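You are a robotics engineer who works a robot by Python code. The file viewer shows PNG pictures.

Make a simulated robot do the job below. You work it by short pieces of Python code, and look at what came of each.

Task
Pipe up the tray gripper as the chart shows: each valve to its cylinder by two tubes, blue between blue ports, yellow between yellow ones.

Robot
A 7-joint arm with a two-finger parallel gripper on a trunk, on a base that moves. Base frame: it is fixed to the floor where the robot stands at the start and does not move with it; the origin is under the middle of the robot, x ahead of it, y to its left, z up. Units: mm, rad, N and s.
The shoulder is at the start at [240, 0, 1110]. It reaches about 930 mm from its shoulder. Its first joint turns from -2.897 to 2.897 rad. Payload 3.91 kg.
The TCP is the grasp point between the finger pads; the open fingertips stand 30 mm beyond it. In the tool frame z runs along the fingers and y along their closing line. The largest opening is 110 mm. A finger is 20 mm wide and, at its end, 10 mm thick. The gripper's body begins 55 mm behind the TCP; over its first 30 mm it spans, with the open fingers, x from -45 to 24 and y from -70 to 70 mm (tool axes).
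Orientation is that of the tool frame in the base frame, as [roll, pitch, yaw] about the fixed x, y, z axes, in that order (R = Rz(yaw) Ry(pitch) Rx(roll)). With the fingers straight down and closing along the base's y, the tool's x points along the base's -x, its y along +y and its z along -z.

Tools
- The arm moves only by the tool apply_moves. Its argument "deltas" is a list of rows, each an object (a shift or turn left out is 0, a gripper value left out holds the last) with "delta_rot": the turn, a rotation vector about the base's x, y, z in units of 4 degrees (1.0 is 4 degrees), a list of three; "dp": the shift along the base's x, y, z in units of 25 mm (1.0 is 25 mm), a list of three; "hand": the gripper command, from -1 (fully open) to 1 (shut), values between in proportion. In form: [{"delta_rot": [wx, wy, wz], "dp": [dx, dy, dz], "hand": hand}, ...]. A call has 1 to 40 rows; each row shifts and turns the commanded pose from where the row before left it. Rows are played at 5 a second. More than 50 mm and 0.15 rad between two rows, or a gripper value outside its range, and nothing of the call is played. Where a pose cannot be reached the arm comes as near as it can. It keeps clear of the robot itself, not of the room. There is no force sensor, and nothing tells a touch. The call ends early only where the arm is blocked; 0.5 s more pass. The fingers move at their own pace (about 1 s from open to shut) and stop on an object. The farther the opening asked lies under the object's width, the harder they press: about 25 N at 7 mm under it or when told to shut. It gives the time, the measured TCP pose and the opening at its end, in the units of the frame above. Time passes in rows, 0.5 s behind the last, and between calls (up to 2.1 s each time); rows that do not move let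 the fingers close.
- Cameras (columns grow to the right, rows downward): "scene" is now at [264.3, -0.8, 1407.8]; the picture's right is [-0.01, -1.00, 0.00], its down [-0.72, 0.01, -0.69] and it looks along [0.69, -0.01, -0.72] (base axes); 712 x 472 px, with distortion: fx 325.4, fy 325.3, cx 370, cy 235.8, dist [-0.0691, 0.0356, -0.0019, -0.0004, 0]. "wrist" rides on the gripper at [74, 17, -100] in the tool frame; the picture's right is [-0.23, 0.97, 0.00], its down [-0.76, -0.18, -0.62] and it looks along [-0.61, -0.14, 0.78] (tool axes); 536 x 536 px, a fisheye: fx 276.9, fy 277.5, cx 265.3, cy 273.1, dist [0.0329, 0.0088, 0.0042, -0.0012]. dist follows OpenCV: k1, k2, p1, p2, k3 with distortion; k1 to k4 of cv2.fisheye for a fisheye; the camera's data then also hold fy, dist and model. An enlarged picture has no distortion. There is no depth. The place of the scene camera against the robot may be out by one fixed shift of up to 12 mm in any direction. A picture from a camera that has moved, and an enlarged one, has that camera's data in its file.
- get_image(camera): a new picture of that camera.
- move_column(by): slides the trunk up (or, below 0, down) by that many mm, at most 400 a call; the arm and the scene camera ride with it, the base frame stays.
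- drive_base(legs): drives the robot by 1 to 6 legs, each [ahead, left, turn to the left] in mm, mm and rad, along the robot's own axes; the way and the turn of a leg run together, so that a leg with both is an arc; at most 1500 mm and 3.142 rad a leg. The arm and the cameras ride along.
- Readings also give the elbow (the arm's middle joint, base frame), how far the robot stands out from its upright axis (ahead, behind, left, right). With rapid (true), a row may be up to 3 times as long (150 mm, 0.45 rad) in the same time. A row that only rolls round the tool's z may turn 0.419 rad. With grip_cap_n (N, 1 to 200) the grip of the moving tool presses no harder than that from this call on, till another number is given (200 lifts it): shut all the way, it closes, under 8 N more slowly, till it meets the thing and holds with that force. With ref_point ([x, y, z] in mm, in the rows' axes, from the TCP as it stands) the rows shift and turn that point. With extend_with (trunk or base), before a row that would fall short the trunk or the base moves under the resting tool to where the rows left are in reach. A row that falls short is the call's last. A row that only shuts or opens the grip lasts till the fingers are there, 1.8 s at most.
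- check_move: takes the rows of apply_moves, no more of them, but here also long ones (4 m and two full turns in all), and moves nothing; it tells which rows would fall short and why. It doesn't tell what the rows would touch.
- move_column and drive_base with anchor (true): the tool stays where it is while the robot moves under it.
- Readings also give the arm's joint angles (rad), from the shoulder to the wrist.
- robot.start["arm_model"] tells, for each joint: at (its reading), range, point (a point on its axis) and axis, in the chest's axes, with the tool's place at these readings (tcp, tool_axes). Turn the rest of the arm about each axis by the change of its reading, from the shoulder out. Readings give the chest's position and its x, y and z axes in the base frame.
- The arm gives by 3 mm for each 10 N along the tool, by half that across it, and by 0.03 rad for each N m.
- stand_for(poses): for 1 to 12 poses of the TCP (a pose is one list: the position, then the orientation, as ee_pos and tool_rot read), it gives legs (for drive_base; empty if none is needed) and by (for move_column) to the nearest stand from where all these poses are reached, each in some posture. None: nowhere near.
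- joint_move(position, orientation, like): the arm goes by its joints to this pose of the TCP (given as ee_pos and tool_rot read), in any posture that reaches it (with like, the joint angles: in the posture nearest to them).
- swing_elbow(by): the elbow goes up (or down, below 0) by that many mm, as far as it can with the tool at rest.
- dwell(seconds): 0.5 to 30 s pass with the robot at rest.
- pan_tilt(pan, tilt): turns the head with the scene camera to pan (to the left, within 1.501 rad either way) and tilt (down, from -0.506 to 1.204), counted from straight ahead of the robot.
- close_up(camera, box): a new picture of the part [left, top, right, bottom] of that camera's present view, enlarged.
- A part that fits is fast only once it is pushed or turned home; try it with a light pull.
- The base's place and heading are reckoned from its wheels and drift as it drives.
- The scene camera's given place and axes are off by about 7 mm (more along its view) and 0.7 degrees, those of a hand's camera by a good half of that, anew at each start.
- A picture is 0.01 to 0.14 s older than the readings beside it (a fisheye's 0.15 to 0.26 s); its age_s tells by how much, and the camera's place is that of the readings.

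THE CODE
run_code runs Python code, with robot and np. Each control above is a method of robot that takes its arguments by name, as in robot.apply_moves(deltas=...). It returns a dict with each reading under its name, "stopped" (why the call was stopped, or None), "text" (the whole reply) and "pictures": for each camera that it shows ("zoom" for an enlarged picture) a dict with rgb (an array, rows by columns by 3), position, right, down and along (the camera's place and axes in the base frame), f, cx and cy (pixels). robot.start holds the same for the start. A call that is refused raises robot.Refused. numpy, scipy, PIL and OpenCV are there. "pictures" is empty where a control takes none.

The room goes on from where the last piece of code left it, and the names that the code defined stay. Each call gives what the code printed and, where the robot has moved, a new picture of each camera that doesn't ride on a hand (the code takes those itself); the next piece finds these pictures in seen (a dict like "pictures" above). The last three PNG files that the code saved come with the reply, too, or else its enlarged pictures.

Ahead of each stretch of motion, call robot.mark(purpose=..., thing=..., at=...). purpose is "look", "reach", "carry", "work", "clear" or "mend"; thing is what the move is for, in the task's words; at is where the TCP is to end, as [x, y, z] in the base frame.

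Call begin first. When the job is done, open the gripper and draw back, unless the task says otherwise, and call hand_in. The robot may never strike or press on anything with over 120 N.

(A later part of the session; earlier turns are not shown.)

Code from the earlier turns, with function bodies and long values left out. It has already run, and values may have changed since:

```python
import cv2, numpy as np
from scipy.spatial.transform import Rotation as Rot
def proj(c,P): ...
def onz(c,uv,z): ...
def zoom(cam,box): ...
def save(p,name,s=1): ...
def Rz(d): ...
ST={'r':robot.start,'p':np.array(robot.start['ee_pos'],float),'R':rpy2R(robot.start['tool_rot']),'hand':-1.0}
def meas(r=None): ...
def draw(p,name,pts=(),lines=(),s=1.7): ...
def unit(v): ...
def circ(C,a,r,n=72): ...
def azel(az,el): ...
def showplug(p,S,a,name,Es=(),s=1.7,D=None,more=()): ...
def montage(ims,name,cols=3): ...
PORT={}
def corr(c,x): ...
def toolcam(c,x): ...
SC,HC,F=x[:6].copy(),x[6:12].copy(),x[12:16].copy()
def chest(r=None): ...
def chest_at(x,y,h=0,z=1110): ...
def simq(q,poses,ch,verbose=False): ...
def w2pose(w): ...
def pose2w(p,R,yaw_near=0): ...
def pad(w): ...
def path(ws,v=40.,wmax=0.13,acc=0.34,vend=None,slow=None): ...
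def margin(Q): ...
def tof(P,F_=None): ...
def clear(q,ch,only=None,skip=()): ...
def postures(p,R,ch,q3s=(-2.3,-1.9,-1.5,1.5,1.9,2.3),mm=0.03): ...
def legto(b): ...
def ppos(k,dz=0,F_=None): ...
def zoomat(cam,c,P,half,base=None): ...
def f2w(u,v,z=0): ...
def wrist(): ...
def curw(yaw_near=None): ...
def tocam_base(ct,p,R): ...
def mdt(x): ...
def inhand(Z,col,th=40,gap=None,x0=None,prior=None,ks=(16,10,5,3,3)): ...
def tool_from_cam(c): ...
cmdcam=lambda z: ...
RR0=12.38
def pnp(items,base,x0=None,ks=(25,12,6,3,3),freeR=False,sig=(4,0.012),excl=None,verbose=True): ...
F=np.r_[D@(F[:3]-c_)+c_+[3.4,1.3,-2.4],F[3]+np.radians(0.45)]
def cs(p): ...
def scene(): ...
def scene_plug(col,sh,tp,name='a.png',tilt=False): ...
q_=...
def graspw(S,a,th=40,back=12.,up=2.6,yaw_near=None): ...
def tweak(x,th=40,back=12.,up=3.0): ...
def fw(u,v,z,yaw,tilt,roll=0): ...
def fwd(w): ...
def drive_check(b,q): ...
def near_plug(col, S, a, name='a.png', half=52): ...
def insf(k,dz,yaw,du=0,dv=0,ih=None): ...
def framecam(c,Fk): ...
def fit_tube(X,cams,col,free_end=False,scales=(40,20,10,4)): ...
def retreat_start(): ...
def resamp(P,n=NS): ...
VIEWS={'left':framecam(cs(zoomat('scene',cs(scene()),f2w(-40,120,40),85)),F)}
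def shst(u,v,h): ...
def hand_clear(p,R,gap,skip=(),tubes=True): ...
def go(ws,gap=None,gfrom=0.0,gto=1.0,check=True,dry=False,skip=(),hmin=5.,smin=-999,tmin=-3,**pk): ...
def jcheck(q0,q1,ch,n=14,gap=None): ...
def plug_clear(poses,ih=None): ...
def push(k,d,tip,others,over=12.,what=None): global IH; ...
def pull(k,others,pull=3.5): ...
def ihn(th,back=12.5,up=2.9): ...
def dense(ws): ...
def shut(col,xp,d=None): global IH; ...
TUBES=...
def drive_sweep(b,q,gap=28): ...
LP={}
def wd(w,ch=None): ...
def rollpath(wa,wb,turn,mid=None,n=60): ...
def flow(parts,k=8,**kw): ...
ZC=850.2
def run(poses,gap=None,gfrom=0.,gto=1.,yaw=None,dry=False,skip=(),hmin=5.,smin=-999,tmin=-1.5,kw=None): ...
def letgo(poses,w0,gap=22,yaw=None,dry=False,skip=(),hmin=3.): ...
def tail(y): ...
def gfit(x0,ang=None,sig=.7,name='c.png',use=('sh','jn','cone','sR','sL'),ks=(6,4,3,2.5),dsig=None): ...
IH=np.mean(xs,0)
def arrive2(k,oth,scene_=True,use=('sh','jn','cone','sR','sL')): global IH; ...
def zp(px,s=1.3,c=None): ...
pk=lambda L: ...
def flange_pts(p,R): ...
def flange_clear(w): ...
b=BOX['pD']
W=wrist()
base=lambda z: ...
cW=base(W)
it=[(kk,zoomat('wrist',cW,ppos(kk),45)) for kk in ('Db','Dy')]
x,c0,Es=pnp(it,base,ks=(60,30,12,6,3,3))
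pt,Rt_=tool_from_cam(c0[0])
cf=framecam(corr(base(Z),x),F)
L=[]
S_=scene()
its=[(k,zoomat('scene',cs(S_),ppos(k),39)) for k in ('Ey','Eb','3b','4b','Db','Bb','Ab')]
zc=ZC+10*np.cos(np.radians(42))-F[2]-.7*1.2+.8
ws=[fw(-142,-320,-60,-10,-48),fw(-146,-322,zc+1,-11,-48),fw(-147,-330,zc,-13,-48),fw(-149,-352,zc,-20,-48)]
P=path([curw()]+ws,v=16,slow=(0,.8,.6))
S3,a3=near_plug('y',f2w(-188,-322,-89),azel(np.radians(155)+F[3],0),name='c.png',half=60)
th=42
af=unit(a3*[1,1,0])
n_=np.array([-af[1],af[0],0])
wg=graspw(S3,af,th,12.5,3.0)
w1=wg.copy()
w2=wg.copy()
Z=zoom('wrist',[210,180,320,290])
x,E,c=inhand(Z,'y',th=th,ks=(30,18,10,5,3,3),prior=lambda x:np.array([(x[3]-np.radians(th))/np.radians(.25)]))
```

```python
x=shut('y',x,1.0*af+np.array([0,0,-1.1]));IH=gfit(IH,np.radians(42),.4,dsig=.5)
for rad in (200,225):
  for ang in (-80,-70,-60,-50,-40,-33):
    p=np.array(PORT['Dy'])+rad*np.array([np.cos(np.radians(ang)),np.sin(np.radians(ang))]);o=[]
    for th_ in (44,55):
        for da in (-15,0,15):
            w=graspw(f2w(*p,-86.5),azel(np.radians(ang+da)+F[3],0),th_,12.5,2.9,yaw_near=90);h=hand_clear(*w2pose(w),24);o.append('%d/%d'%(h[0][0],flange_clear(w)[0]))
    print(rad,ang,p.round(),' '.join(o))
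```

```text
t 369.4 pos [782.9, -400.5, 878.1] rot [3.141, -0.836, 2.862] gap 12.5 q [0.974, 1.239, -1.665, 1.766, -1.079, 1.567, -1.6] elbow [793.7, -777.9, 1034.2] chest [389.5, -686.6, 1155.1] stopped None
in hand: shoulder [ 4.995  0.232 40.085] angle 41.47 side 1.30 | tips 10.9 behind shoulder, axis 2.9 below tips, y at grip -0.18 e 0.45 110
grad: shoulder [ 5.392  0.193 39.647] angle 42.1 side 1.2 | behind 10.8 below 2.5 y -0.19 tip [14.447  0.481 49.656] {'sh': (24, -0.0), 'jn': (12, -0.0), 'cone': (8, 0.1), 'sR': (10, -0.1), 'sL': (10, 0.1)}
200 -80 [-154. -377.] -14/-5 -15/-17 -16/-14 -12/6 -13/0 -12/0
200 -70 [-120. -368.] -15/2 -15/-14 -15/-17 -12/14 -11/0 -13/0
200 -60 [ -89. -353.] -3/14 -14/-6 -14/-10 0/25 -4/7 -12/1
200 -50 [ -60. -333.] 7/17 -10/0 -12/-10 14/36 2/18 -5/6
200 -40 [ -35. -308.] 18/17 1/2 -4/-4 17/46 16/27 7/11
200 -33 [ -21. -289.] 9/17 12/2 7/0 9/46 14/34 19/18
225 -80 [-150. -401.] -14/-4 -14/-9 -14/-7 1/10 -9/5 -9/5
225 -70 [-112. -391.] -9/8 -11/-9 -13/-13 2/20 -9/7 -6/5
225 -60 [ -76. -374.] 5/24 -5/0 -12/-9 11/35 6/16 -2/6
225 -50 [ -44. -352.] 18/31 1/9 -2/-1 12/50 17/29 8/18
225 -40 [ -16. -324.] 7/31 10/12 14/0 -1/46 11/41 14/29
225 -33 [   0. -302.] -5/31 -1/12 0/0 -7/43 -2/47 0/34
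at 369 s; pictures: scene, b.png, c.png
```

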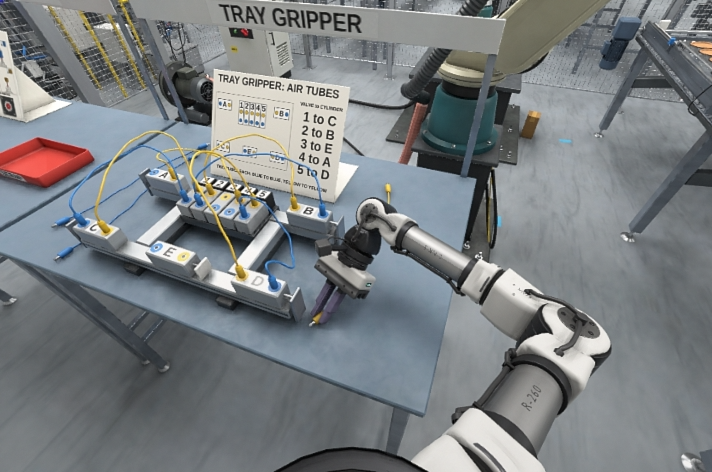

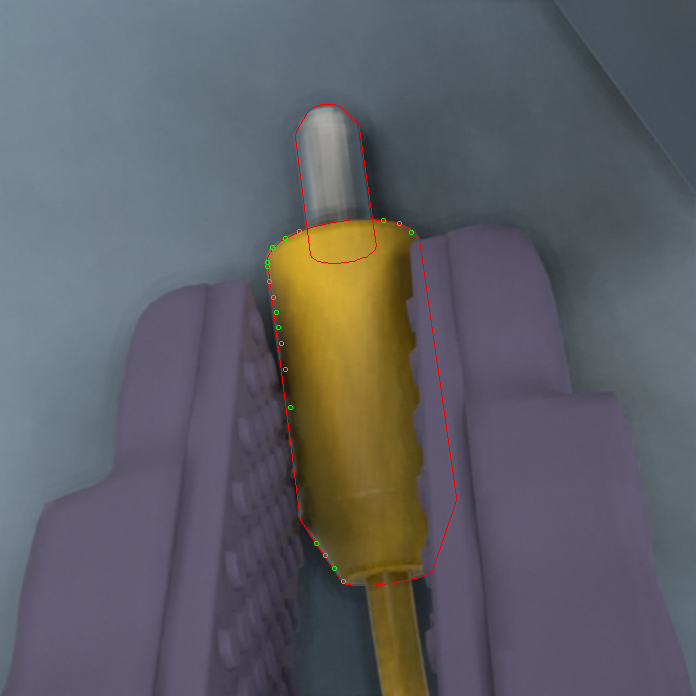

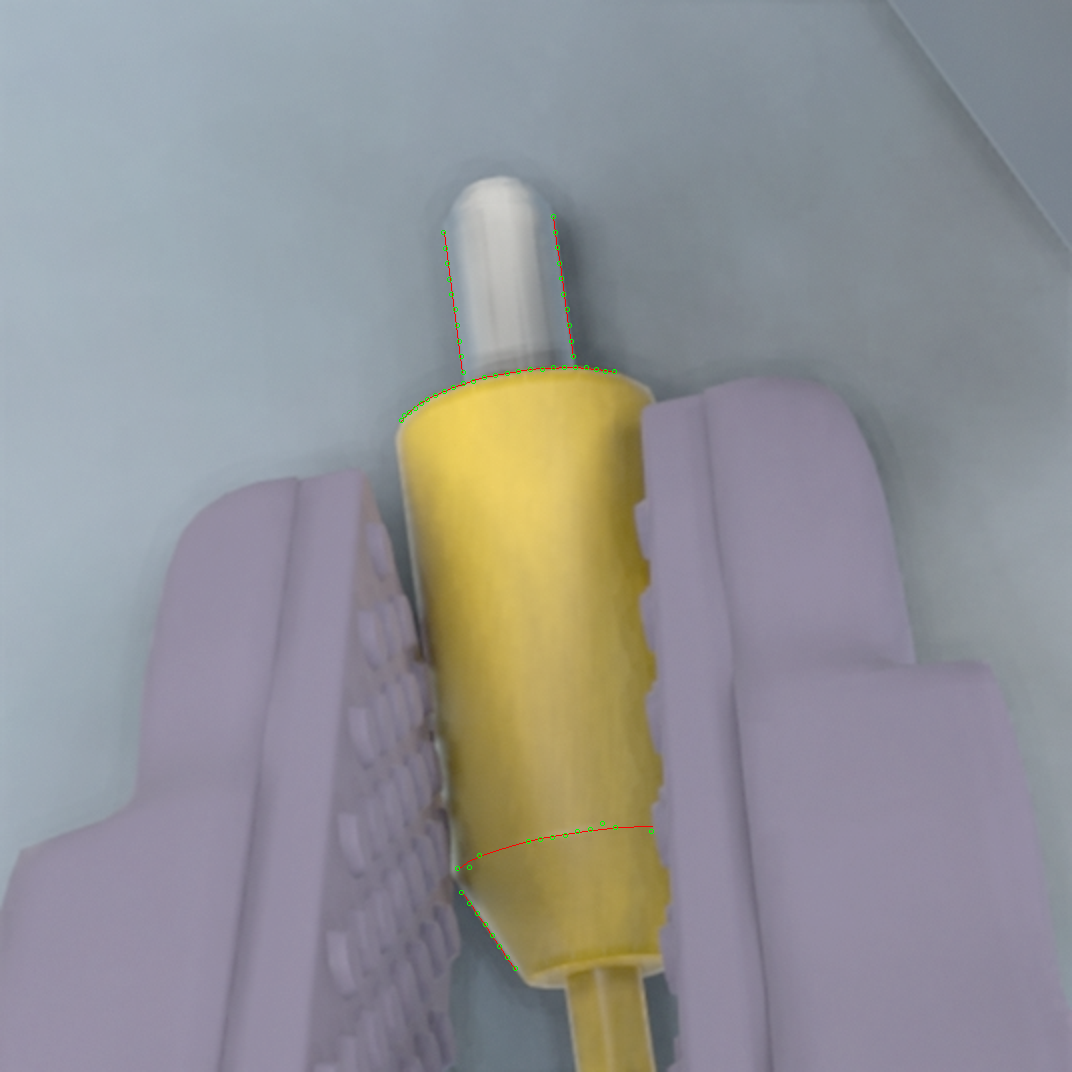

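```python
wg=curw();y=-50
ws=[fw(-180,-338,-45,-23,-47),fw(-215,-375,40,-25,-38),fw(-272,-385,125,-28,-18),fw(-285,-280,142,-35,5),fw(-262,-155,116,-44,30),insf('Ey',64,y,-16,-24),insf('Ey',42,y,-1,-2),insf('Ey',26,y)]
P=path([wg]+ws,v=40,slow=(.6,1,.45));print(plug_clear(P[1:]));Q=run(P,yaw=y,dry=True)
print([round(wd(pose2w(p,R))) for p,R in P[::2]],np.abs(np.diff(Q,axis=0)).max(0).round(2))
```

```text
(np.float64(12.0), 'E', 20)
rows 22 | sim err 0.1 marg [1.7  0.01 0.47 0.17 1.43 0.04 1.42] end [-0.48  1.83 -2.1   1.01 -1.43  1.93 -0.6 ] 
  hand (17.2, 'tip', 'pD', 0) table 4.3 tubes (40, 'body', '5b', 0) | arm 72 ('flange', 'pB') tubes (41, 'body', '5b') | every row is in reach
[509, 489, 427, 367, 327, 351, 408, 486, 576, 643, 664] [0.21 0.13 0.15 0.2  0.09 0.11 0.16]
at 369 s; pictures: scene
```

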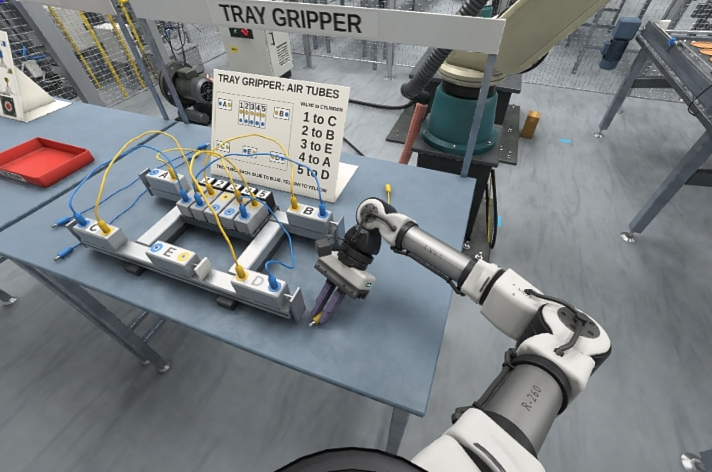

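```python
y=-42
ws=[fw(-180,-338,-45,-23,-47),fw(-215,-375,40,-25,-38),fw(-268,-385,125,-27,-19),fw(-283,-280,142,-31,4),fw(-262,-155,116,-38,30),insf('Ey',64,y,-16,-24),insf('Ey',42,y,-1,-2),insf('Ey',26,y)]
P=path([wg]+ws,v=40,slow=(.6,1,.45))
robot.mark(purpose='carry',thing="last yellow tube's first plug to cylinder E's yellow port",at=[float(v) for v in P[-1][0]])
r=run(P,yaw=y)
oth=('Eb','Dy','4b','3b','5b');d,tip=arrive2('Ey',oth);save(wrist(),'c.png',1.4)
```

```text
rows 22 | sim err 0.1 marg [1.71 0.01 0.48 0.18 1.38 0.1  1.42] end [-0.45  1.87 -2.08  1.13 -1.48  1.88 -0.64] 
  hand (17.2, 'tip', 'pD', 0) table 4.2 tubes (40, 'body', '5b', 0) | arm 72 ('flange', 'pB') tubes (41, 'body', '5b') | every row is in reach
t 374.5 pos [702.1, -89.1, 998.2] rot [-3.111, 0.732, 2.537] gap 12.5 q [-0.442, 1.869, -2.075, 1.138, -1.48, 1.88, -0.644] elbow [671.0, -347.2, 1245.9] chest [389.2, -685.7, 1152.6] stopped None
   err [-1.294  0.734 -0.918] [0.041 0.197 0.005]
grad: shoulder [ 5.233  0.009 40.064] angle 42.3 side 0.9 | behind 11.0 below 2.9 y -0.28 tip [14.32   0.228 50.045] {'sh': (24, 0.0), 'jn': (19, 0.0), 'cone': (8, 0.1), 'sR': (10, -0.3), 'sL': (8, 0.8)}
pnp [ 4.676 -1.341 -4.738  0.005 -0.009  0.002] [('Ey', 110, 0.39), ('Eb', 110, 0.21), ('Dy', 82, 0.34), ('4b', 111, 0.31), ('3b', 110, 0.3), ('5b', 83, 0.26)]
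shoulder - port [-0.938  5.789 24.944] tip [-1.067  5.83  11.451] | tool - commanded [-0.891  6.156 -0.71 ]
at 374 s; pictures: scene, b.png, a.png, c.png
```

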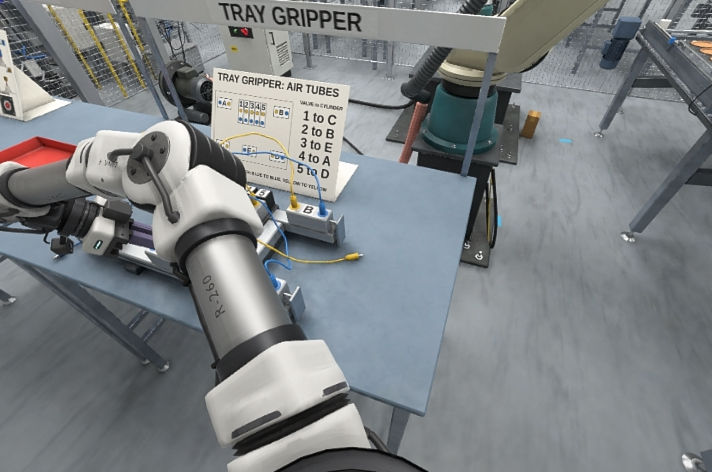

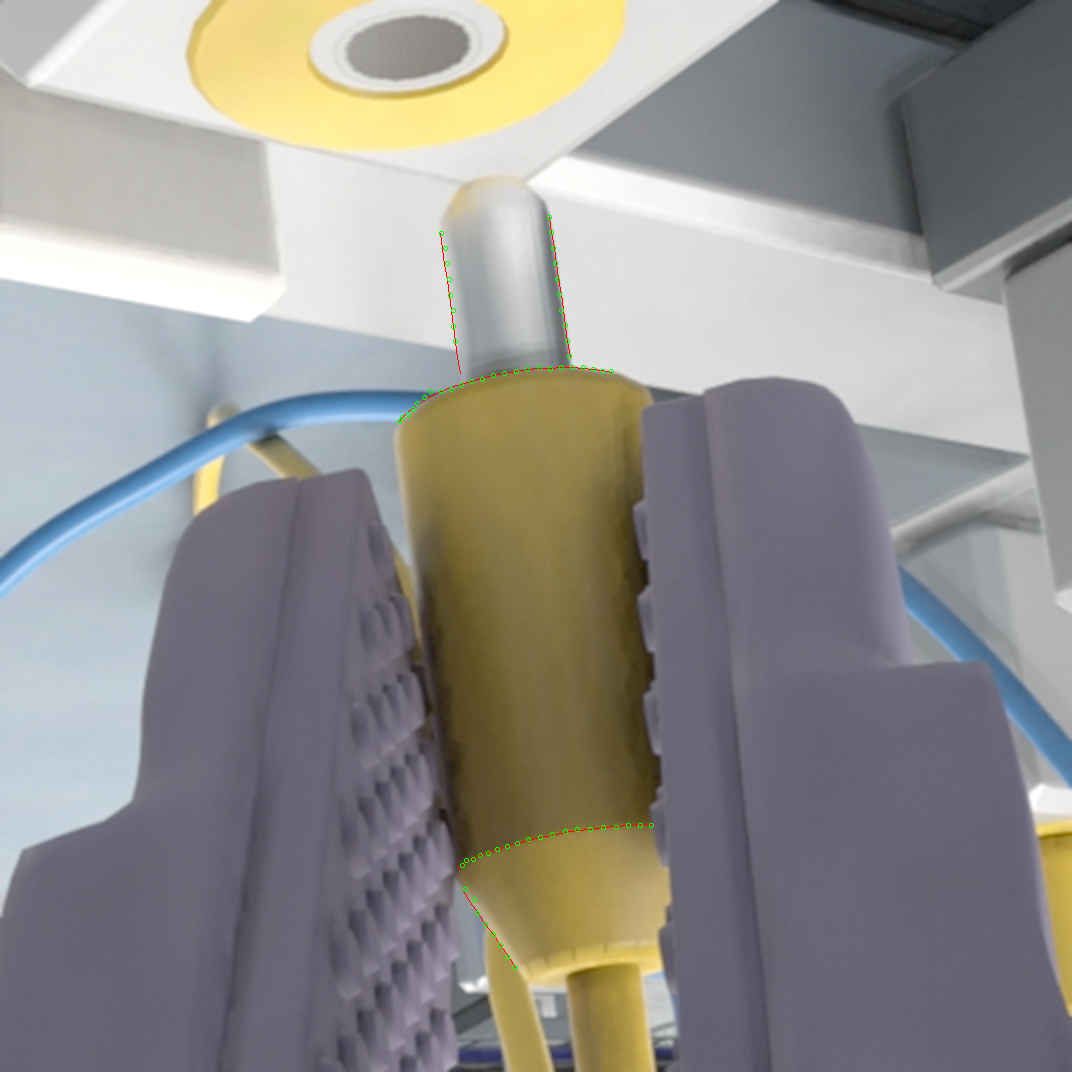

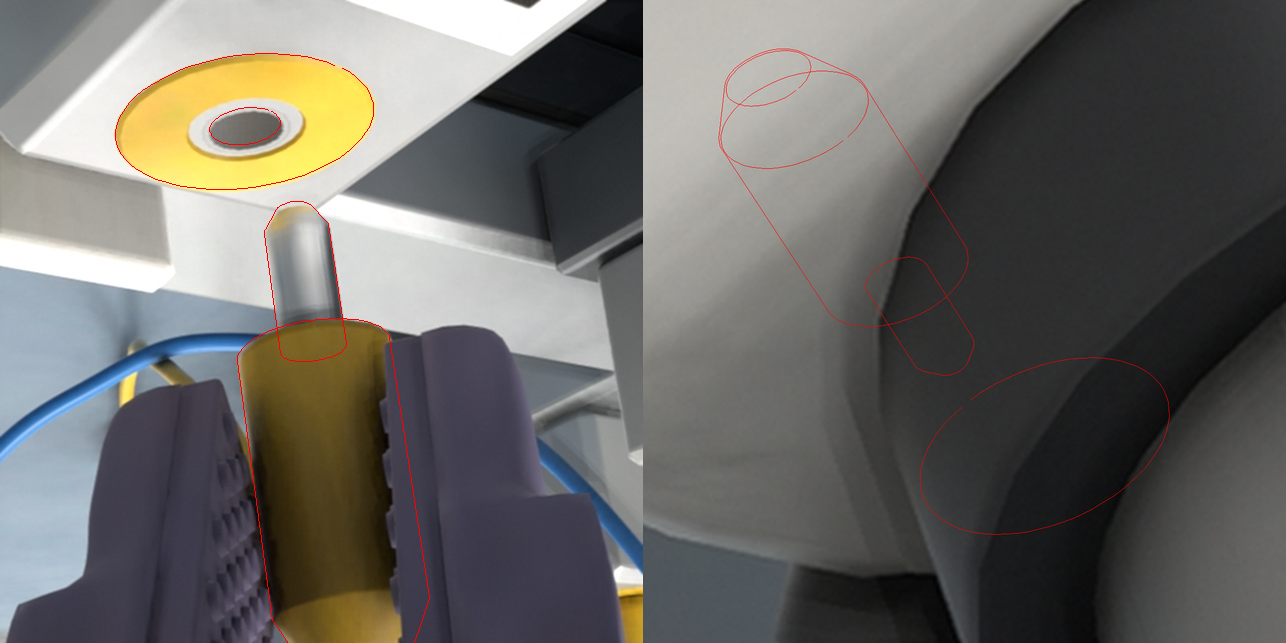

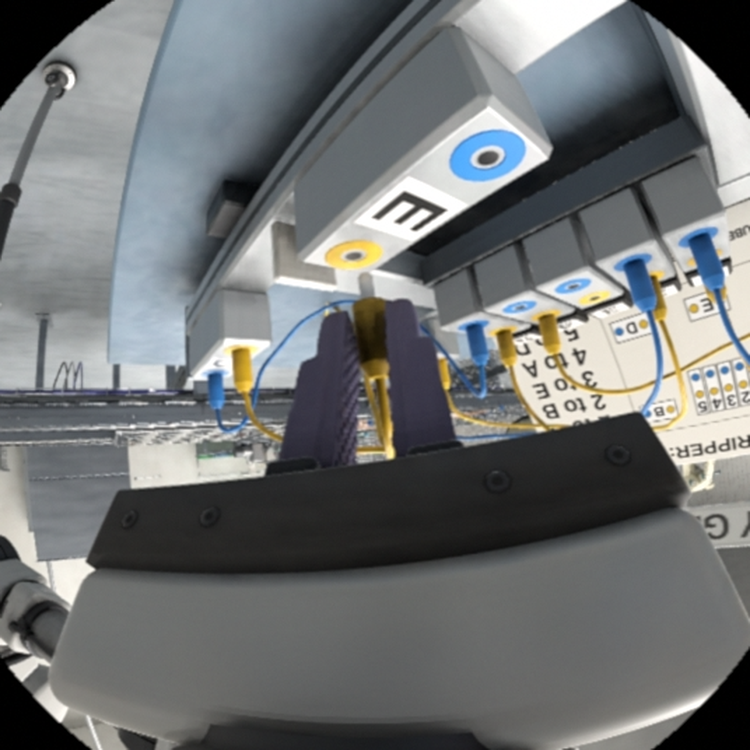

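```python
hh=push('Ey',d,tip,oth,over=12,what="last yellow tube's first plug into cylinder E's yellow port")
if abs(hh)<0.9: pull('Ey',oth)
```

```text
tilt fix 0.0 hand (13.9, 'tip', 'pE', 4) (111, 'body', '1y', 4)
t 376.4 pos [703.3, -95.1, 974.0] rot [-3.121, 0.755, 2.528] gap 12.5 q [-0.445, 1.829, -2.098, 1.147, -1.504, 1.862, -0.611] elbow [673.5, -342.5, 1228.1] chest [389.7, -687.7, 1153.3] stopped None
   err [-1.097  0.543 11.825] [-0.367 -1.125 -0.123]
pnp [ 1.061 -2.31  -0.61  -0.013 -0.01   0.011] [('Ey', 38, 0.29), ('Eb', 110, 0.56), ('Dy', 83, 0.3), ('4b', 110, 0.49), ('3b', 111, 0.5), ('5b', 83, 0.37)]
shoulder - port [ 0.013  0.076 -0.199] tip [  0.131   0.021 -13.692] | tool - commanded [-1.479  6.58  10.656]
plug stands -0.14 over the port (e 0.24 n 87)
t 377.2 pos [703.8, -96.2, 974.7] rot [-3.107, 0.732, 2.539] gap 12.5 q [-0.429, 1.84, -2.086, 1.164, -1.491, 1.854, -0.614] elbow [674.8, -349.3, 1231.6] chest [390.0, -686.6, 1153.0] stopped None
   err [-0.597 -0.557 -2.975] [-0.1    0.293 -0.034]
pnp [ 1.343 -0.044 -0.102  0.002 -0.01   0.002] [('Ey', 39, 0.31), ('Eb', 111, 0.62), ('Dy', 83, 0.31), ('4b', 110, 0.49), ('3b', 111, 0.44), ('5b', 83, 0.35)]
shoulder - port [ 0.113  0.065 -0.138] tip [  0.013   0.067 -13.632] | tool - commanded [-0.897  6.362 -4.428]
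plug stands -0.02 over the port (e 0.26 n 99)
HOLDS | pull taken up 3.7 mm
at 377 s; pictures: scene, a.png, b.png
```

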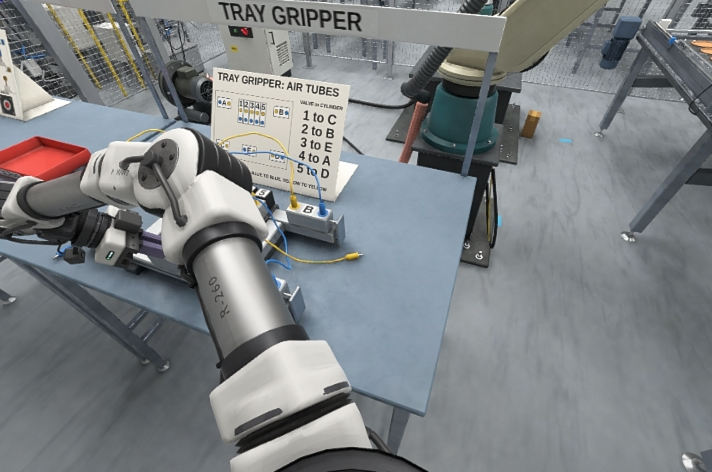

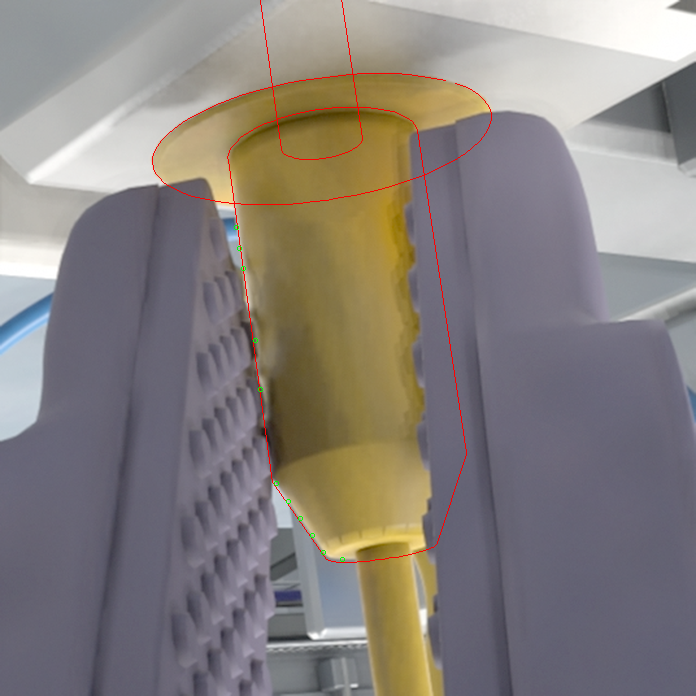

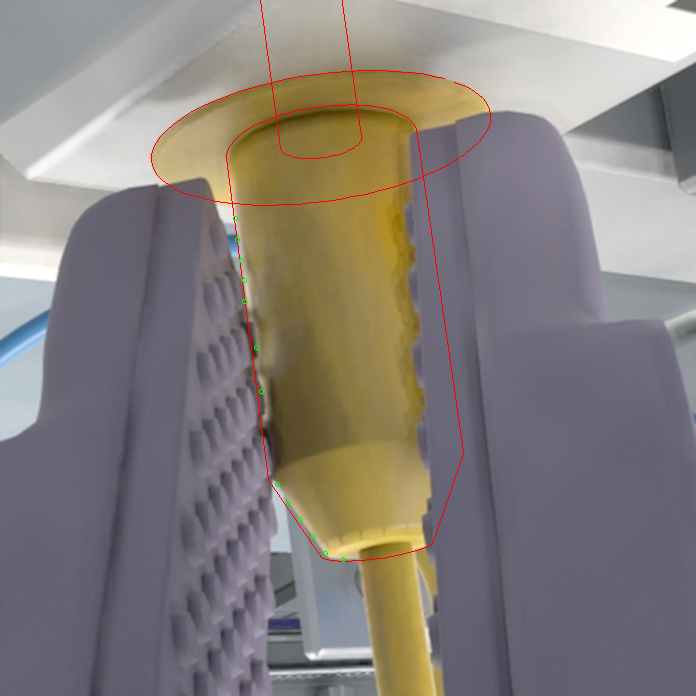

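```python
Sy,ay=scene_plug('y',(357,256),(363,254));LP['YR3t']=(tof(Sy),np.degrees(np.arctan2(ay[1],ay[0])-F[3]))
for th_ in (42,46,50):
    print(th_,[ (lambda w:(hand_clear(*w2pose(w),24)[0][0],flange_clear(w)[0]))(graspw(Sy,Rz(da)@ay,th_,12.5,2.9,yaw_near=90)) for da in(-10,0,10)])
```

```text
plug [ 942.545 -388.121  853.604] az -49.9 el 0.0 e 0.52 frame [   1. -343.  -86.]
42 [(-14.7, 14), (-6.1, 34), (4.1, 29)]
46 [(-15.2, 16), (-5.6, 32), (-0.2, 39)]
50 [(-14.6, 17), (-5.8, 32), (-0.6, 47)]
at 377 s; pictures: a.png
```

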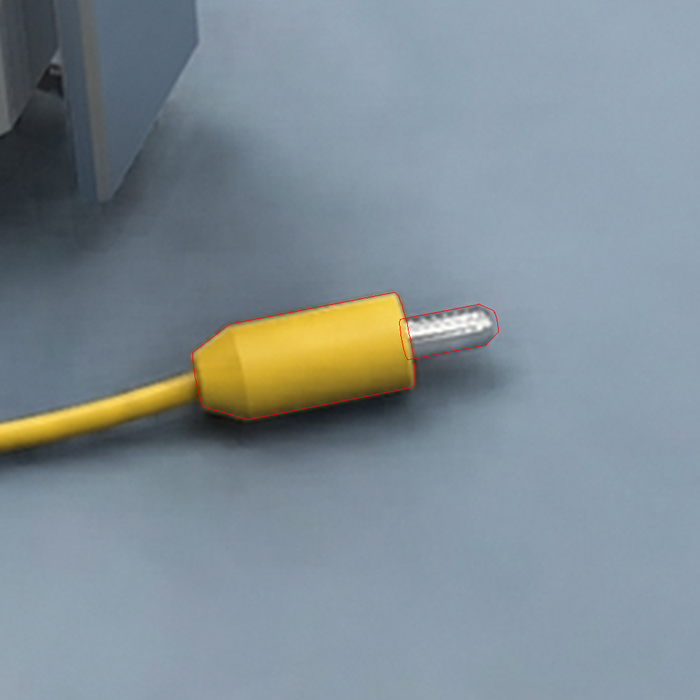

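```python
ih=ihn(42)
def G(u,v,yaw,th=42,h=0): return fw(u+12*(h>0)*np.cos(np.radians(yaw)),v+12*(h>0)*np.sin(np.radians(yaw)),-83.8+h,yaw,th-90)
def cAb(ih,wg,y=-45):
    u,v,_,y0=fwd(wg)[:4];return [fw(u+5,v,-42,y0,-45),fw(-105,438,35,y0-4,-18),fw(-48,400,85,y+15,15),fw(0,322,85,y+3,38),insf('Ab',60,y,-6,14,ih),insf('Ab',42,y,-1,2,ih),insf('Ab',26,y,ih=ih)]
def p4b(ih,wg2,y=-30,turn=-1,mid=(138,92,255),b0=(40,-15,185),a3=(185,290,255),ya=180):
    u,v,_,y0,t0=fwd(wg2)[:5];A=[wg2,fw(u-12,v,-35,y0,t0+2),fw(200,370,120,(2*y0+ya)/3,-44),fw(*a3,ya,-38)];B=[fw(*b0,y,38),insf('4b',90,y,10,8,ih),insf('4b',48,y,1,0,ih),insf('4b',26,y,ih=ih)]
    return flow([dense(A),rollpath(A[-1],B[0],turn,f2w(*mid)),dense(B)],v=44,wmax=.148,acc=.36)
def p3y(ih,wg2,y=-10,turn=1):
    u,v,_,y0,t0=fwd(wg2)[:5];A=[wg2,fw(u-8,v+2,-35,y0,t0+2),fw(-40,-320,110,y0+5,-35)];B=[fw(-110,-20,250,y,35),insf('3y',120,y,-85,15,ih),insf('3y',45,y,-35,5,ih),insf('3y',26,y,ih=ih)]
    return flow([dense(A),rollpath(A[-1],B[0],turn,f2w(-70,-200,240)),dense(B)],v=44,wmax=.148,acc=.36)
def cEb(ih,wg,y=40):
    u,v,_,y0=fwd(wg)[:4];return [fw(u,v+6,-45,y0,-47),fw(-240,375,40,y0+5,-40),fw(-268,385,135,y0+10,-30),fw(-283,280,150,y-10,-12),fw(-262,155,120,y,18),insf('Eb',64,y,-16,24,ih),insf('Eb',42,y,-1,2,ih),insf('Eb',26,y,ih=ih)]
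def c3b(ih,wg,y=-30):
    u,v,_,y0=fwd(wg)[:4];return [fw(u-8,v,-35,y0,-46),fw(-40,330,110,y0+5,-30),fw(-70,240,200,-100,10),fw(-100,110,190,-60,38),insf('3b',90,y,-45,35,ih),insf('3b',45,y,-8,6,ih),insf('3b',26,y,ih=ih)]
def seqs(ih):
    S={};g=G(-156,451,-13.5);S['Ab']=(G(-156,451,-13.5,h=62),path([G(-156,451,-13.5,h=62),g],v=60)+path([g]+cAb(ih,g),v=60,wmax=.2,acc=5))
    g=G(250,362,155)
    for t in(-1,1): S['4b%+d'%t]=(G(250,362,155,h=62),path([G(250,362,155,h=62),g],v=60)+p4b(ih,g,turn=t)[::2]+[w2pose(pad(insf('4b',-10,-30,ih=ih)))])
    g=G(-8,-337,135)
    for t in(-1,1): S['3y%+d'%t]=(G(-8,-337,135,h=62),path([G(-8,-337,135,h=62),g],v=60)+p3y(ih,g,turn=t)[::2]+[w2pose(pad(insf('3y',-10,-10,ih=ih)))])
    g=G(-232,345,6);S['Eb']=(G(-232,345,6,h=62),path([G(-232,345,6,h=62),g],v=60)+path([g]+cEb(ih,g),v=60,wmax=.2,acc=5))
    g=G(-8,340,-135);S['3b']=(G(-8,340,-135,h=62),path([G(-8,340,-135,h=62),g],v=60)+path([g]+c3b(ih,g),v=60,wmax=.2,acc=5))
    return S
SQ=seqs(ih);zch=chest()[0][2]
def evalst(u,v,h,q3s=(-2.1,-1.6),names=None,dz=0):
    b=shst(u,v,h);ch=chest_at(*b,z=zch+dz);out={}
    for n,(wp,P) in SQ.items():
        if names and n not in names: continue
        res=[]
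        for q0 in postures(*w2pose(pad(wp)),ch,q3s,.08):
            Q,E=simq(q0,P,ch)
            if E.max()<2 and np.abs(np.diff(Q,axis=0)).max()<.7:
                c=min(clear(q_,ch,'arm')[0] for q_ in Q[::2]);res.append((round(float(margin(Q)[:,3:].min()),2),'%s%s%.1f'%('R' if q0[2]<0 else 'L','+' if q0[5]>0 else '-',abs(q0[2])),round(c)))
        best={}
        for m,t,c in sorted(res): best[t[:2]]='%s:%.2f'%(t,m)+('!' if c<15 else '')
        out[n]=' '.join(best.values())
    return out
import time;t0=time.time()
for st in ((-520,230,0),(-560,230,0),(-600,260,0),(-540,300,-10)): print(st,evalst(*st,q3s=(-2.1,-1.6,1.6,2.1)))
print(time.time()-t0)
```

```text
(-520, 230, 0) {'Ab': 'L-2.1:0.10 R-1.6:0.27 R+2.1:0.53', '4b-1': 'R-2.1:0.37 L+2.1:0.37', '4b+1': 'R+2.1:0.37', '3y-1': 'L+2.1:0.24 R-2.1:0.24', '3y+1': 'L-2.1:0.24 R+2.1:0.24', 'Eb': '', '3b': 'R+1.6:0.01 L-2.1:0.15'}
(-560, 230, 0) {'Ab': 'R-1.6:0.20 R+2.1:0.44', '4b-1': 'R-2.1:0.49 L+2.1:0.49', '4b+1': 'R+2.1:0.49', '3y-1': 'L+2.1:0.35 R-2.1:0.35', '3y+1': 'L-2.1:0.35 R+2.1:0.35', 'Eb': 'L+2.1:0.09 L-2.1:0.09 R-2.1:0.09', '3b': 'L-2.1:0.26 R+1.6:0.02'}
(-600, 260, 0) {'Ab': 'R+2.1:0.31 R-2.1:0.21', '4b-1': '', '4b+1': '', '3y-1': 'R-2.1:0.36 L+2.1:0.51', '3y+1': 'L-2.1:0.51 R+1.6:0.49', 'Eb': 'L+2.1:0.22 L-2.1:0.22 R-2.1:0.22', '3b': 'L-2.1:0.40 R+2.1:0.23'}
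(-540, 300, -10) {'Ab': 'L-2.1:0.11 R+2.1:0.46 R-2.1:0.22', '4b-1': 'R-2.1:0.55 L+2.1:0.55', '4b+1': 'R+2.1:0.55', '3y-1': 'R-2.1:0.25 L+2.1:0.43', '3y+1': 'L-2.1:0.43 R+1.6:0.37', 'Eb': 'L+2.1:0.12 L-2.1:0.12 R-2.1:0.12', '3b': 'R+2.1:0.23 L-2.1:0.29'}
14.796890497207642
at 377 s; pictures: none, as the robot has not moved
```

```python
TUBES['2b']=fit_tube(resamp(np.array([[22,-252,30],[34,-243,65],[60,-205,95],[78,-150,105],[72,-80,112],[42,-22,110],[0,18,95],[-34,39,62],[-42,42,30]]),22),[VIEWS['2bW'],VIEWS['yS']],'b',scales=(10,6,4));print(TUBES['2b'][::3].round().astype(int).tolist())
TUBES['3y']=resamp(np.array([[-189,-36,30],[-186,-45,62],[-175,-85,85],[-160,-140,88],[-135,-195,45],[-100,-240,-20],[-55,-285,-70],[-16,-318,-86]]),22)
def pq(w,ch,q3,br): 
    L=[q0 for q0 in postures(*w2pose(pad(w)),ch,(q3,),.03) if q0[5]*br>0];return L[0] if L else None
def tj(name,wa,qa3,ba,wb,qb3,bb,ch):
    qa,qb=pq(wa,ch,qa3,ba),pq(wb,ch,qb3,bb)
    if qa is None or qb is None: print(name,'none',qa is None,qb is None);return
    j=jcheck(qa,qb,ch,gap=24);print(name,qa.round(1),qb.round(1),'dev',j['dev'],'sink',j['sink'],'len',j['len'],j['hand'],j['arm'],j['tubes'])
b=shst(-560,240,0);ch=chest_at(*b,z=zch)
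wAbr=fw(-25,310,135,-45,36);w4r=fw(-150,20,130,-30,38)
for q3 in (-1.7,-2.1):
    tj('T1 +-',fw(-230,330,200,-30,0),q3,1,G(-156,451,-13.5,h=62),q3,-1,ch)
    tj('T2 +-',wAbr,q3,1,G(250,362,155,h=62),q3,-1,ch);tj('T2 --',wAbr,q3,-1,G(250,362,155,h=62),q3,-1,ch)
    tj('T3 -+',w4r,q3,-1,G(-8,-337,135,h=160),q3,1,ch);tj('T3b -+',fw(-200,0,200,-30,45),q3,-1,G(-8,-337,135,h=200),q3,1,ch)
```

```text
[[22, -252, 30], [40, -220, 77], [73, -178, 81], [70, -123, 99], [66, -64, 116], [33, -17, 131], [-8, 11, 92], [-46, 30, 44]]
T1 +- none True False
T2 +- none True False
T2 -- none True False
T3 -+ none True False
T3b -+ none True False
T1 +- none True False
T2 +- none True False
T2 -- none True False
T3 -+ none True False
T3b -+ none True False
at 377 s; pictures: none, as the robot has not moved
```

```python
def pq(w,ch,q3,br,mm=.08):
    for q3_ in np.sign(q3)*np.arange(abs(q3),.3,-.1):
        L=[q0 for q0 in postures(*w2pose(pad(w)),ch,(q3_,),mm) if q0[5]*br>0]
        if L: return L[0]
for q3 in (-2.1,):
    tj('T1 +-',fw(-230,330,200,-30,0),q3,1,G(-156,451,-13.5,h=62),q3,-1,ch)
    tj('T1 ++',fw(-230,330,200,-30,0),q3,1,G(-156,451,-13.5,h=62),q3,1,ch)
    tj('T2 +-',wAbr,q3,1,G(250,362,155,h=62),q3,-1,ch);tj('T2 --',wAbr,q3,-1,G(250,362,155,h=62),q3,-1,ch)
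    tj('T3 -+',w4r,q3,-1,G(-8,-337,135,h=160),q3,1,ch);tj('T3b -+',fw(-160,0,210,-30,45),q3,-1,G(-8,-337,135,h=200),q3,1,ch)
    for n,w in (('L1n',G(-156,451,-13.5)),('Ab',insf('Ab',0,-45,ih=ih)),('L1f',G(250,362,155)),('4b',insf('4b',0,-30,ih=ih)),('YR3t',G(-8,-337,135)),('3y',insf('3y',0,-10,ih=ih)),('L2n',G(-232,345,6)),('Eb',insf('Eb',0,40,ih=ih)),('L2t',G(-8,340,-135)),('3b',insf('3b',0,-30,ih=ih))):
        print(n,[None if (q_:=pq(w,ch,s*2.1,1)) is None else q_.round(1).tolist() for s in(-1,1)])
```

```text
T1 +- [ 0.9  1.9 -1.1  2.1 -1.   1.7 -1.3] [ 0.3  1.8 -2.1  1.3  2.7 -1.6  1. ] dev 316 sink 21 len 1007 ((88.3, 'body', 'pA', 21), 32.8, (90, 'body', '1b', 22)) 114 (74, 'fore', '1b')
T1 ++ [ 0.9  1.9 -1.1  2.1 -1.   1.7 -1.3] [ 0.3  1.8 -2.1  1.3 -0.5  1.6 -2.2] dev 19 sink 0 len 283 ((100.0, 'body', 'pA', 23), 62.7, (79, 'body', '1b', 19)) 115 (74, 'fore', '1b')
T2 +- [ 0.6  2.  -1.6  1.9 -1.7  1.7 -1.1] [ 0.1  1.7 -2.1  0.9  1.1 -1.  -1.6] dev 268 sink 0 len 771 ((109.9, 'body', 'pA', 23), 62.7, (61, 'tip', '1b', 0)) 131 (60, 'finger', '1b')
T2 -- [ 0.6  2.  -1.6  1.9  1.4 -1.7  2. ] [ 0.1  1.7 -2.1  0.9  1.1 -1.  -1.6] dev 11 sink 0 len 309 ((90.8, 'tip', 'pA', 9), 62.7, (58, 'tip', '1b', 0)) 131 (60, 'finger', '1b')
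T3 -+ [ 1.8  2.  -1.4  2.4  1.3 -1.1  1.3] [ 1.4  2.  -2.1  1.3 -1.7  0.6  1. ] dev 191 sink 0 len 574 ((38.1, 'tip', 'plug Bb', 21), 155.5, (3, 'cam', '5y', 8)) 152 (8, 'cam', '5y')
T3b -+ [ 1.9  2.1 -1.2  2.4  1.4 -1.1  1.2] [ 1.4  2.1 -2.1  1.3 -1.6  0.6  0.9] dev 186 sink 0 len 573 ((81.7, 'tip', 'plug Bb', 21), 198.0, (50, 'tip', '2b', 20)) 189 (53, 'finger', '2b')
L1n [[0.3, 1.7, -2.1, 1.3, -0.6, 1.5, -2.2], None]
Ab [[0.6, 2.0, -2.0, 1.9, -1.9, 1.4, -1.0], [-1.1, 2.0, 2.0, 1.9, 0.9, 0.4, -2.7]]
L1f [[0.0, 1.6, -2.1, 0.8, -2.1, 1.0, 1.5], [-0.6, 1.6, 2.1, 0.8, 0.6, 0.5, 0.8]]
4b [[1.4, 2.1, -2.0, 2.1, -2.2, 0.8, -1.5], [-0.4, 2.1, 2.0, 2.1, 2.2, 0.7, 1.6]]
YR3t [[1.3, 1.6, -2.1, 1.2, -2.1, 0.5, 1.2], [0.3, 1.6, 2.1, 1.2, 2.2, 0.6, -1.2]]
3y [[1.3, 2.0, -2.0, 2.0, -2.1, 0.5, -1.9], [-0.4, 2.0, 2.0, 2.0, 2.1, 1.0, 1.4]]
L2n [[0.5, 1.7, -2.1, 1.7, -0.8, 1.6, -2.3], [-1.0, 1.7, 2.1, 1.7, 0.9, 1.7, 2.5]]
Eb [[1.9, 2.0, -1.9, 2.2, -0.6, 0.5, 2.1], [-0.1, 2.0, 1.9, 2.2, 1.7, 1.7, 0.4]]
L2t [[0.9, 1.8, -2.1, 2.0, -2.4, 0.3, 0.9], [-0.8, 1.8, 2.1, 2.0, 2.4, 1.4, -2.2]]
3b [[1.4, 2.0, -1.9, 2.1, -2.2, 0.9, -1.5], [-0.6, 2.0, 1.9, 2.1, 2.2, 0.8, 1.7]]
at 377 s; pictures: none, as the robot has not moved
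```

```python
b=shst(-535,260,-5);ch=chest_at(*b,z=zch)
w_,zt=retreat_start();print(fwd(w_))
wr=[w_,w_+np.r_[-20*zt+[0,0,16],0,0,0],fw(-240,-5,110,-38,36),fw(-265,-80,200,-15,8)];Pr=path(wr,v=38,slow=(1,0,.45))
Q=letgo(Pr,w_,26,yaw=-15,skip=('Ey','E','3y'),dry=True);q1=Q[-1]
print(drive_sweep(b,q1,26));print(drive_check(b,q1));print(legto(b))
wp=G(-156,451,-13.5,h=62);qT=pq(wp,ch,-2.0,1);print(qT.round(2),jcheck(q1,qT,ch,gap=26))
```

```text
[-190.1  -40.3   11.8  -42.    42.1   -1.2]
rows 14 | sim err 0.1 marg [2.37 0.04 0.48 0.98 1.37 0.08 2.03] end [ 0.05  2.11 -1.51  1.58 -1.15  1.69 -0.97] 
  hand (13.8, 'tip', 'pE', 0) (26.6, 'tip', 'plug Ey', 0) table 98.9 tubes (115, 'body', '5y', 0) (20, 'tip', '3y', 0) | arm 102 ('flange', 'E') tubes (116, 'body', '5y') | every row is in reach
(((173.1, 'tip', 'plug Cb', 10), 290.9, (140, 'tip', '5y', 0)), (np.float64(296.6076367322213), 'upper', 'C'), (136, 'finger', '5y'))
[(463, 215, 290, [-265, -83, 200]), (486, 251, 289, [-265, 3, 200]), (527, 281, 289, [-261, 89, 200]), (583, 306, 286, [-251, 174, 200]), (650, 325, 287, [-237, 259, 200]), (724, 338, 290, [-219, 343, 200]), (710, 345, 301, [-195, 425, 200]), (635, 335, 304, [-168, 507, 200]), (567, 312, 297, [-136, 586, 200])]
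[60.62106871959597, 918.1778970797766, -0.43942212419834736]
[ 0.31  1.76 -2.    1.45 -0.55  1.56 -2.11] {'dev': 16, 'sink': 0, 'tubes': (66, 'fore', '1y'), 'hand': ((100.0, 'body', 'pA', 23), 62.7, (90, 'body', '1b', 23)), 'len': 277, 'arm': 115}
at 377 s; pictures: scene
```

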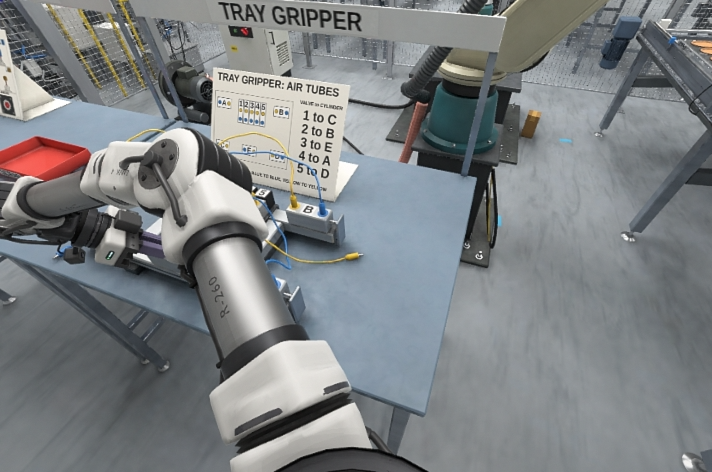

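```python
wr=[w_,w_+np.r_[-20*zt+[0,0,16],0,0,0],fw(-243,-5,95,-38,36),fw(-272,-65,150,-18,12)];Pr=path(wr,v=38,slow=(1,0,.45))
Q=letgo(Pr,w_,26,yaw=-18,skip=('Ey','E','3y'),dry=True);print(drive_sweep(b,Q[-1],26))
robot.mark(purpose='clear',thing="yellow plug in cylinder E's yellow port",at=[float(v) for v in Pr[-1][0]])
r=letgo(Pr,w_,26,yaw=-18,skip=('Ey','E','3y'))
W=wrist();S_=scene();VIEWS['EyW']=framecam(cmdcam(W),F);VIEWS['EyS']=framecam(cs(S_),F)
montage([draw(VIEWS[v],None,lines=[proj(VIEWS[v],TUBES[k]) for k in ('3y','5y','2b','5b')],s=1.5) for v in('EyW',)],'a.png',1)
```

```text
rows 13 | sim err 0.1 marg [2.37 0.09 0.48 0.95 1.37 0.09 2.14] end [-0.03  2.07 -1.61  1.61 -1.23  1.65 -0.86] 
  hand (13.8, 'tip', 'pE', 0) (26.7, 'tip', 'plug Ey', 0) table 98.9 tubes (114, 'body', '5y', 0) (20, 'tip', '3y', 0) | arm 102 ('flange', 'E') tubes (116, 'body', '5y') | every row is in reach
(((125.6, 'tip', 'plug Cb', 10), 240.3, (106, 'tip', '1y', 7)), (np.float64(264.24100456090326), 'flange', 'C'), (107, 'finger', '3y'))
rows 13 | sim err 0.1 marg [2.37 0.09 0.48 0.95 1.37 0.09 2.14] end [-0.03  2.07 -1.61  1.61 -1.23  1.65 -0.86] 
  hand (13.8, 'tip', 'pE', 0) (26.7, 'tip', 'plug Ey', 0) table 98.9 tubes (114, 'body', '5y', 0) (20, 'tip', '3y', 0) | arm 102 ('flange', 'E') tubes (116, 'body', '5y') | every row is in reach
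t 380.7 pos [634.8, -138.5, 1121.0] rot [-3.139, 0.215, 2.94] gap 25.5 q [-0.037, 2.011, -1.562, 1.609, -1.29, 1.707, -0.843] elbow [748.5, -456.1, 1308.0] chest [389.9, -686.0, 1155.9] stopped None
   err [-0.748  1.398  1.552]
at 381 s; pictures: scene, a.png
```

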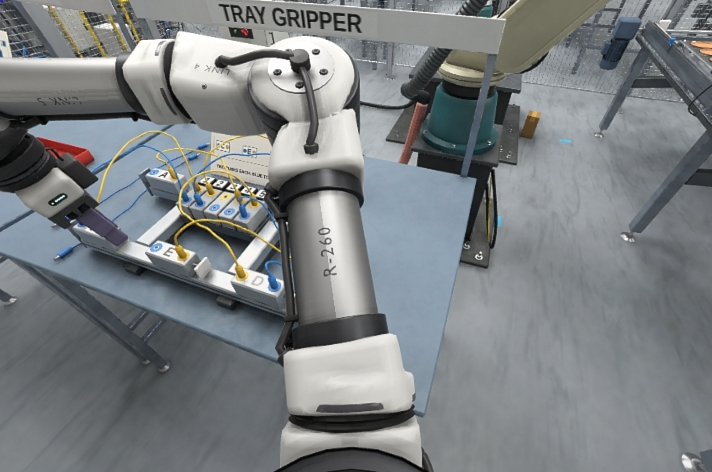

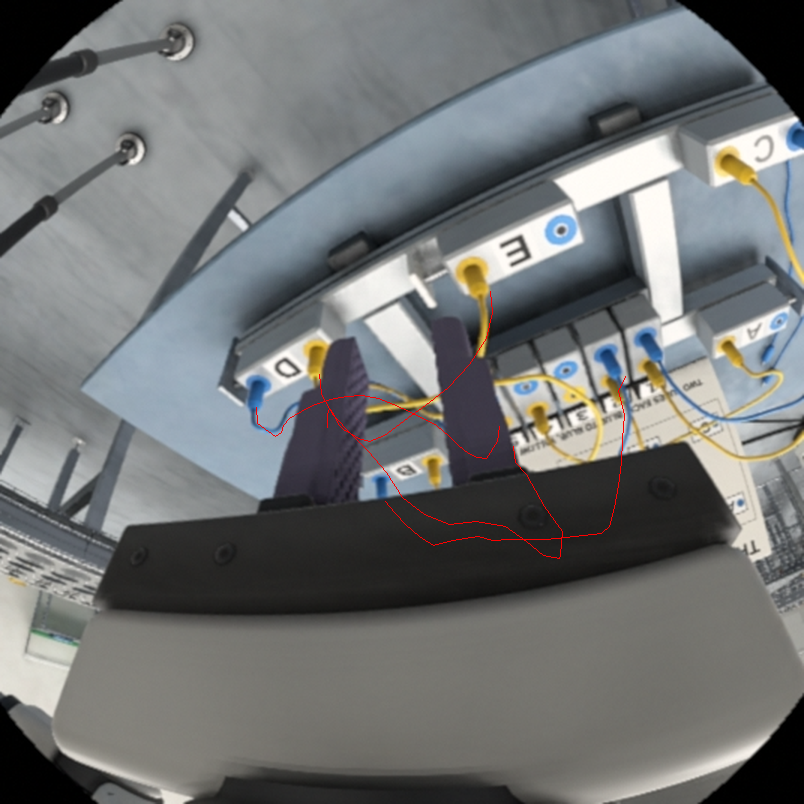

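```python
Z=zoom('scene',[150,150,300,300]);VIEWS['EyZ']=framecam(cs(Z),F);save(Z,'a.png',1.7)
Z2=zoom('wrist',[230,170,450,350]);VIEWS['EyZ2']=framecam(cmdcam(Z2),F);save(Z2,'b.png',1.8)
```

```text
at 381 s; pictures: a.png, b.png
```

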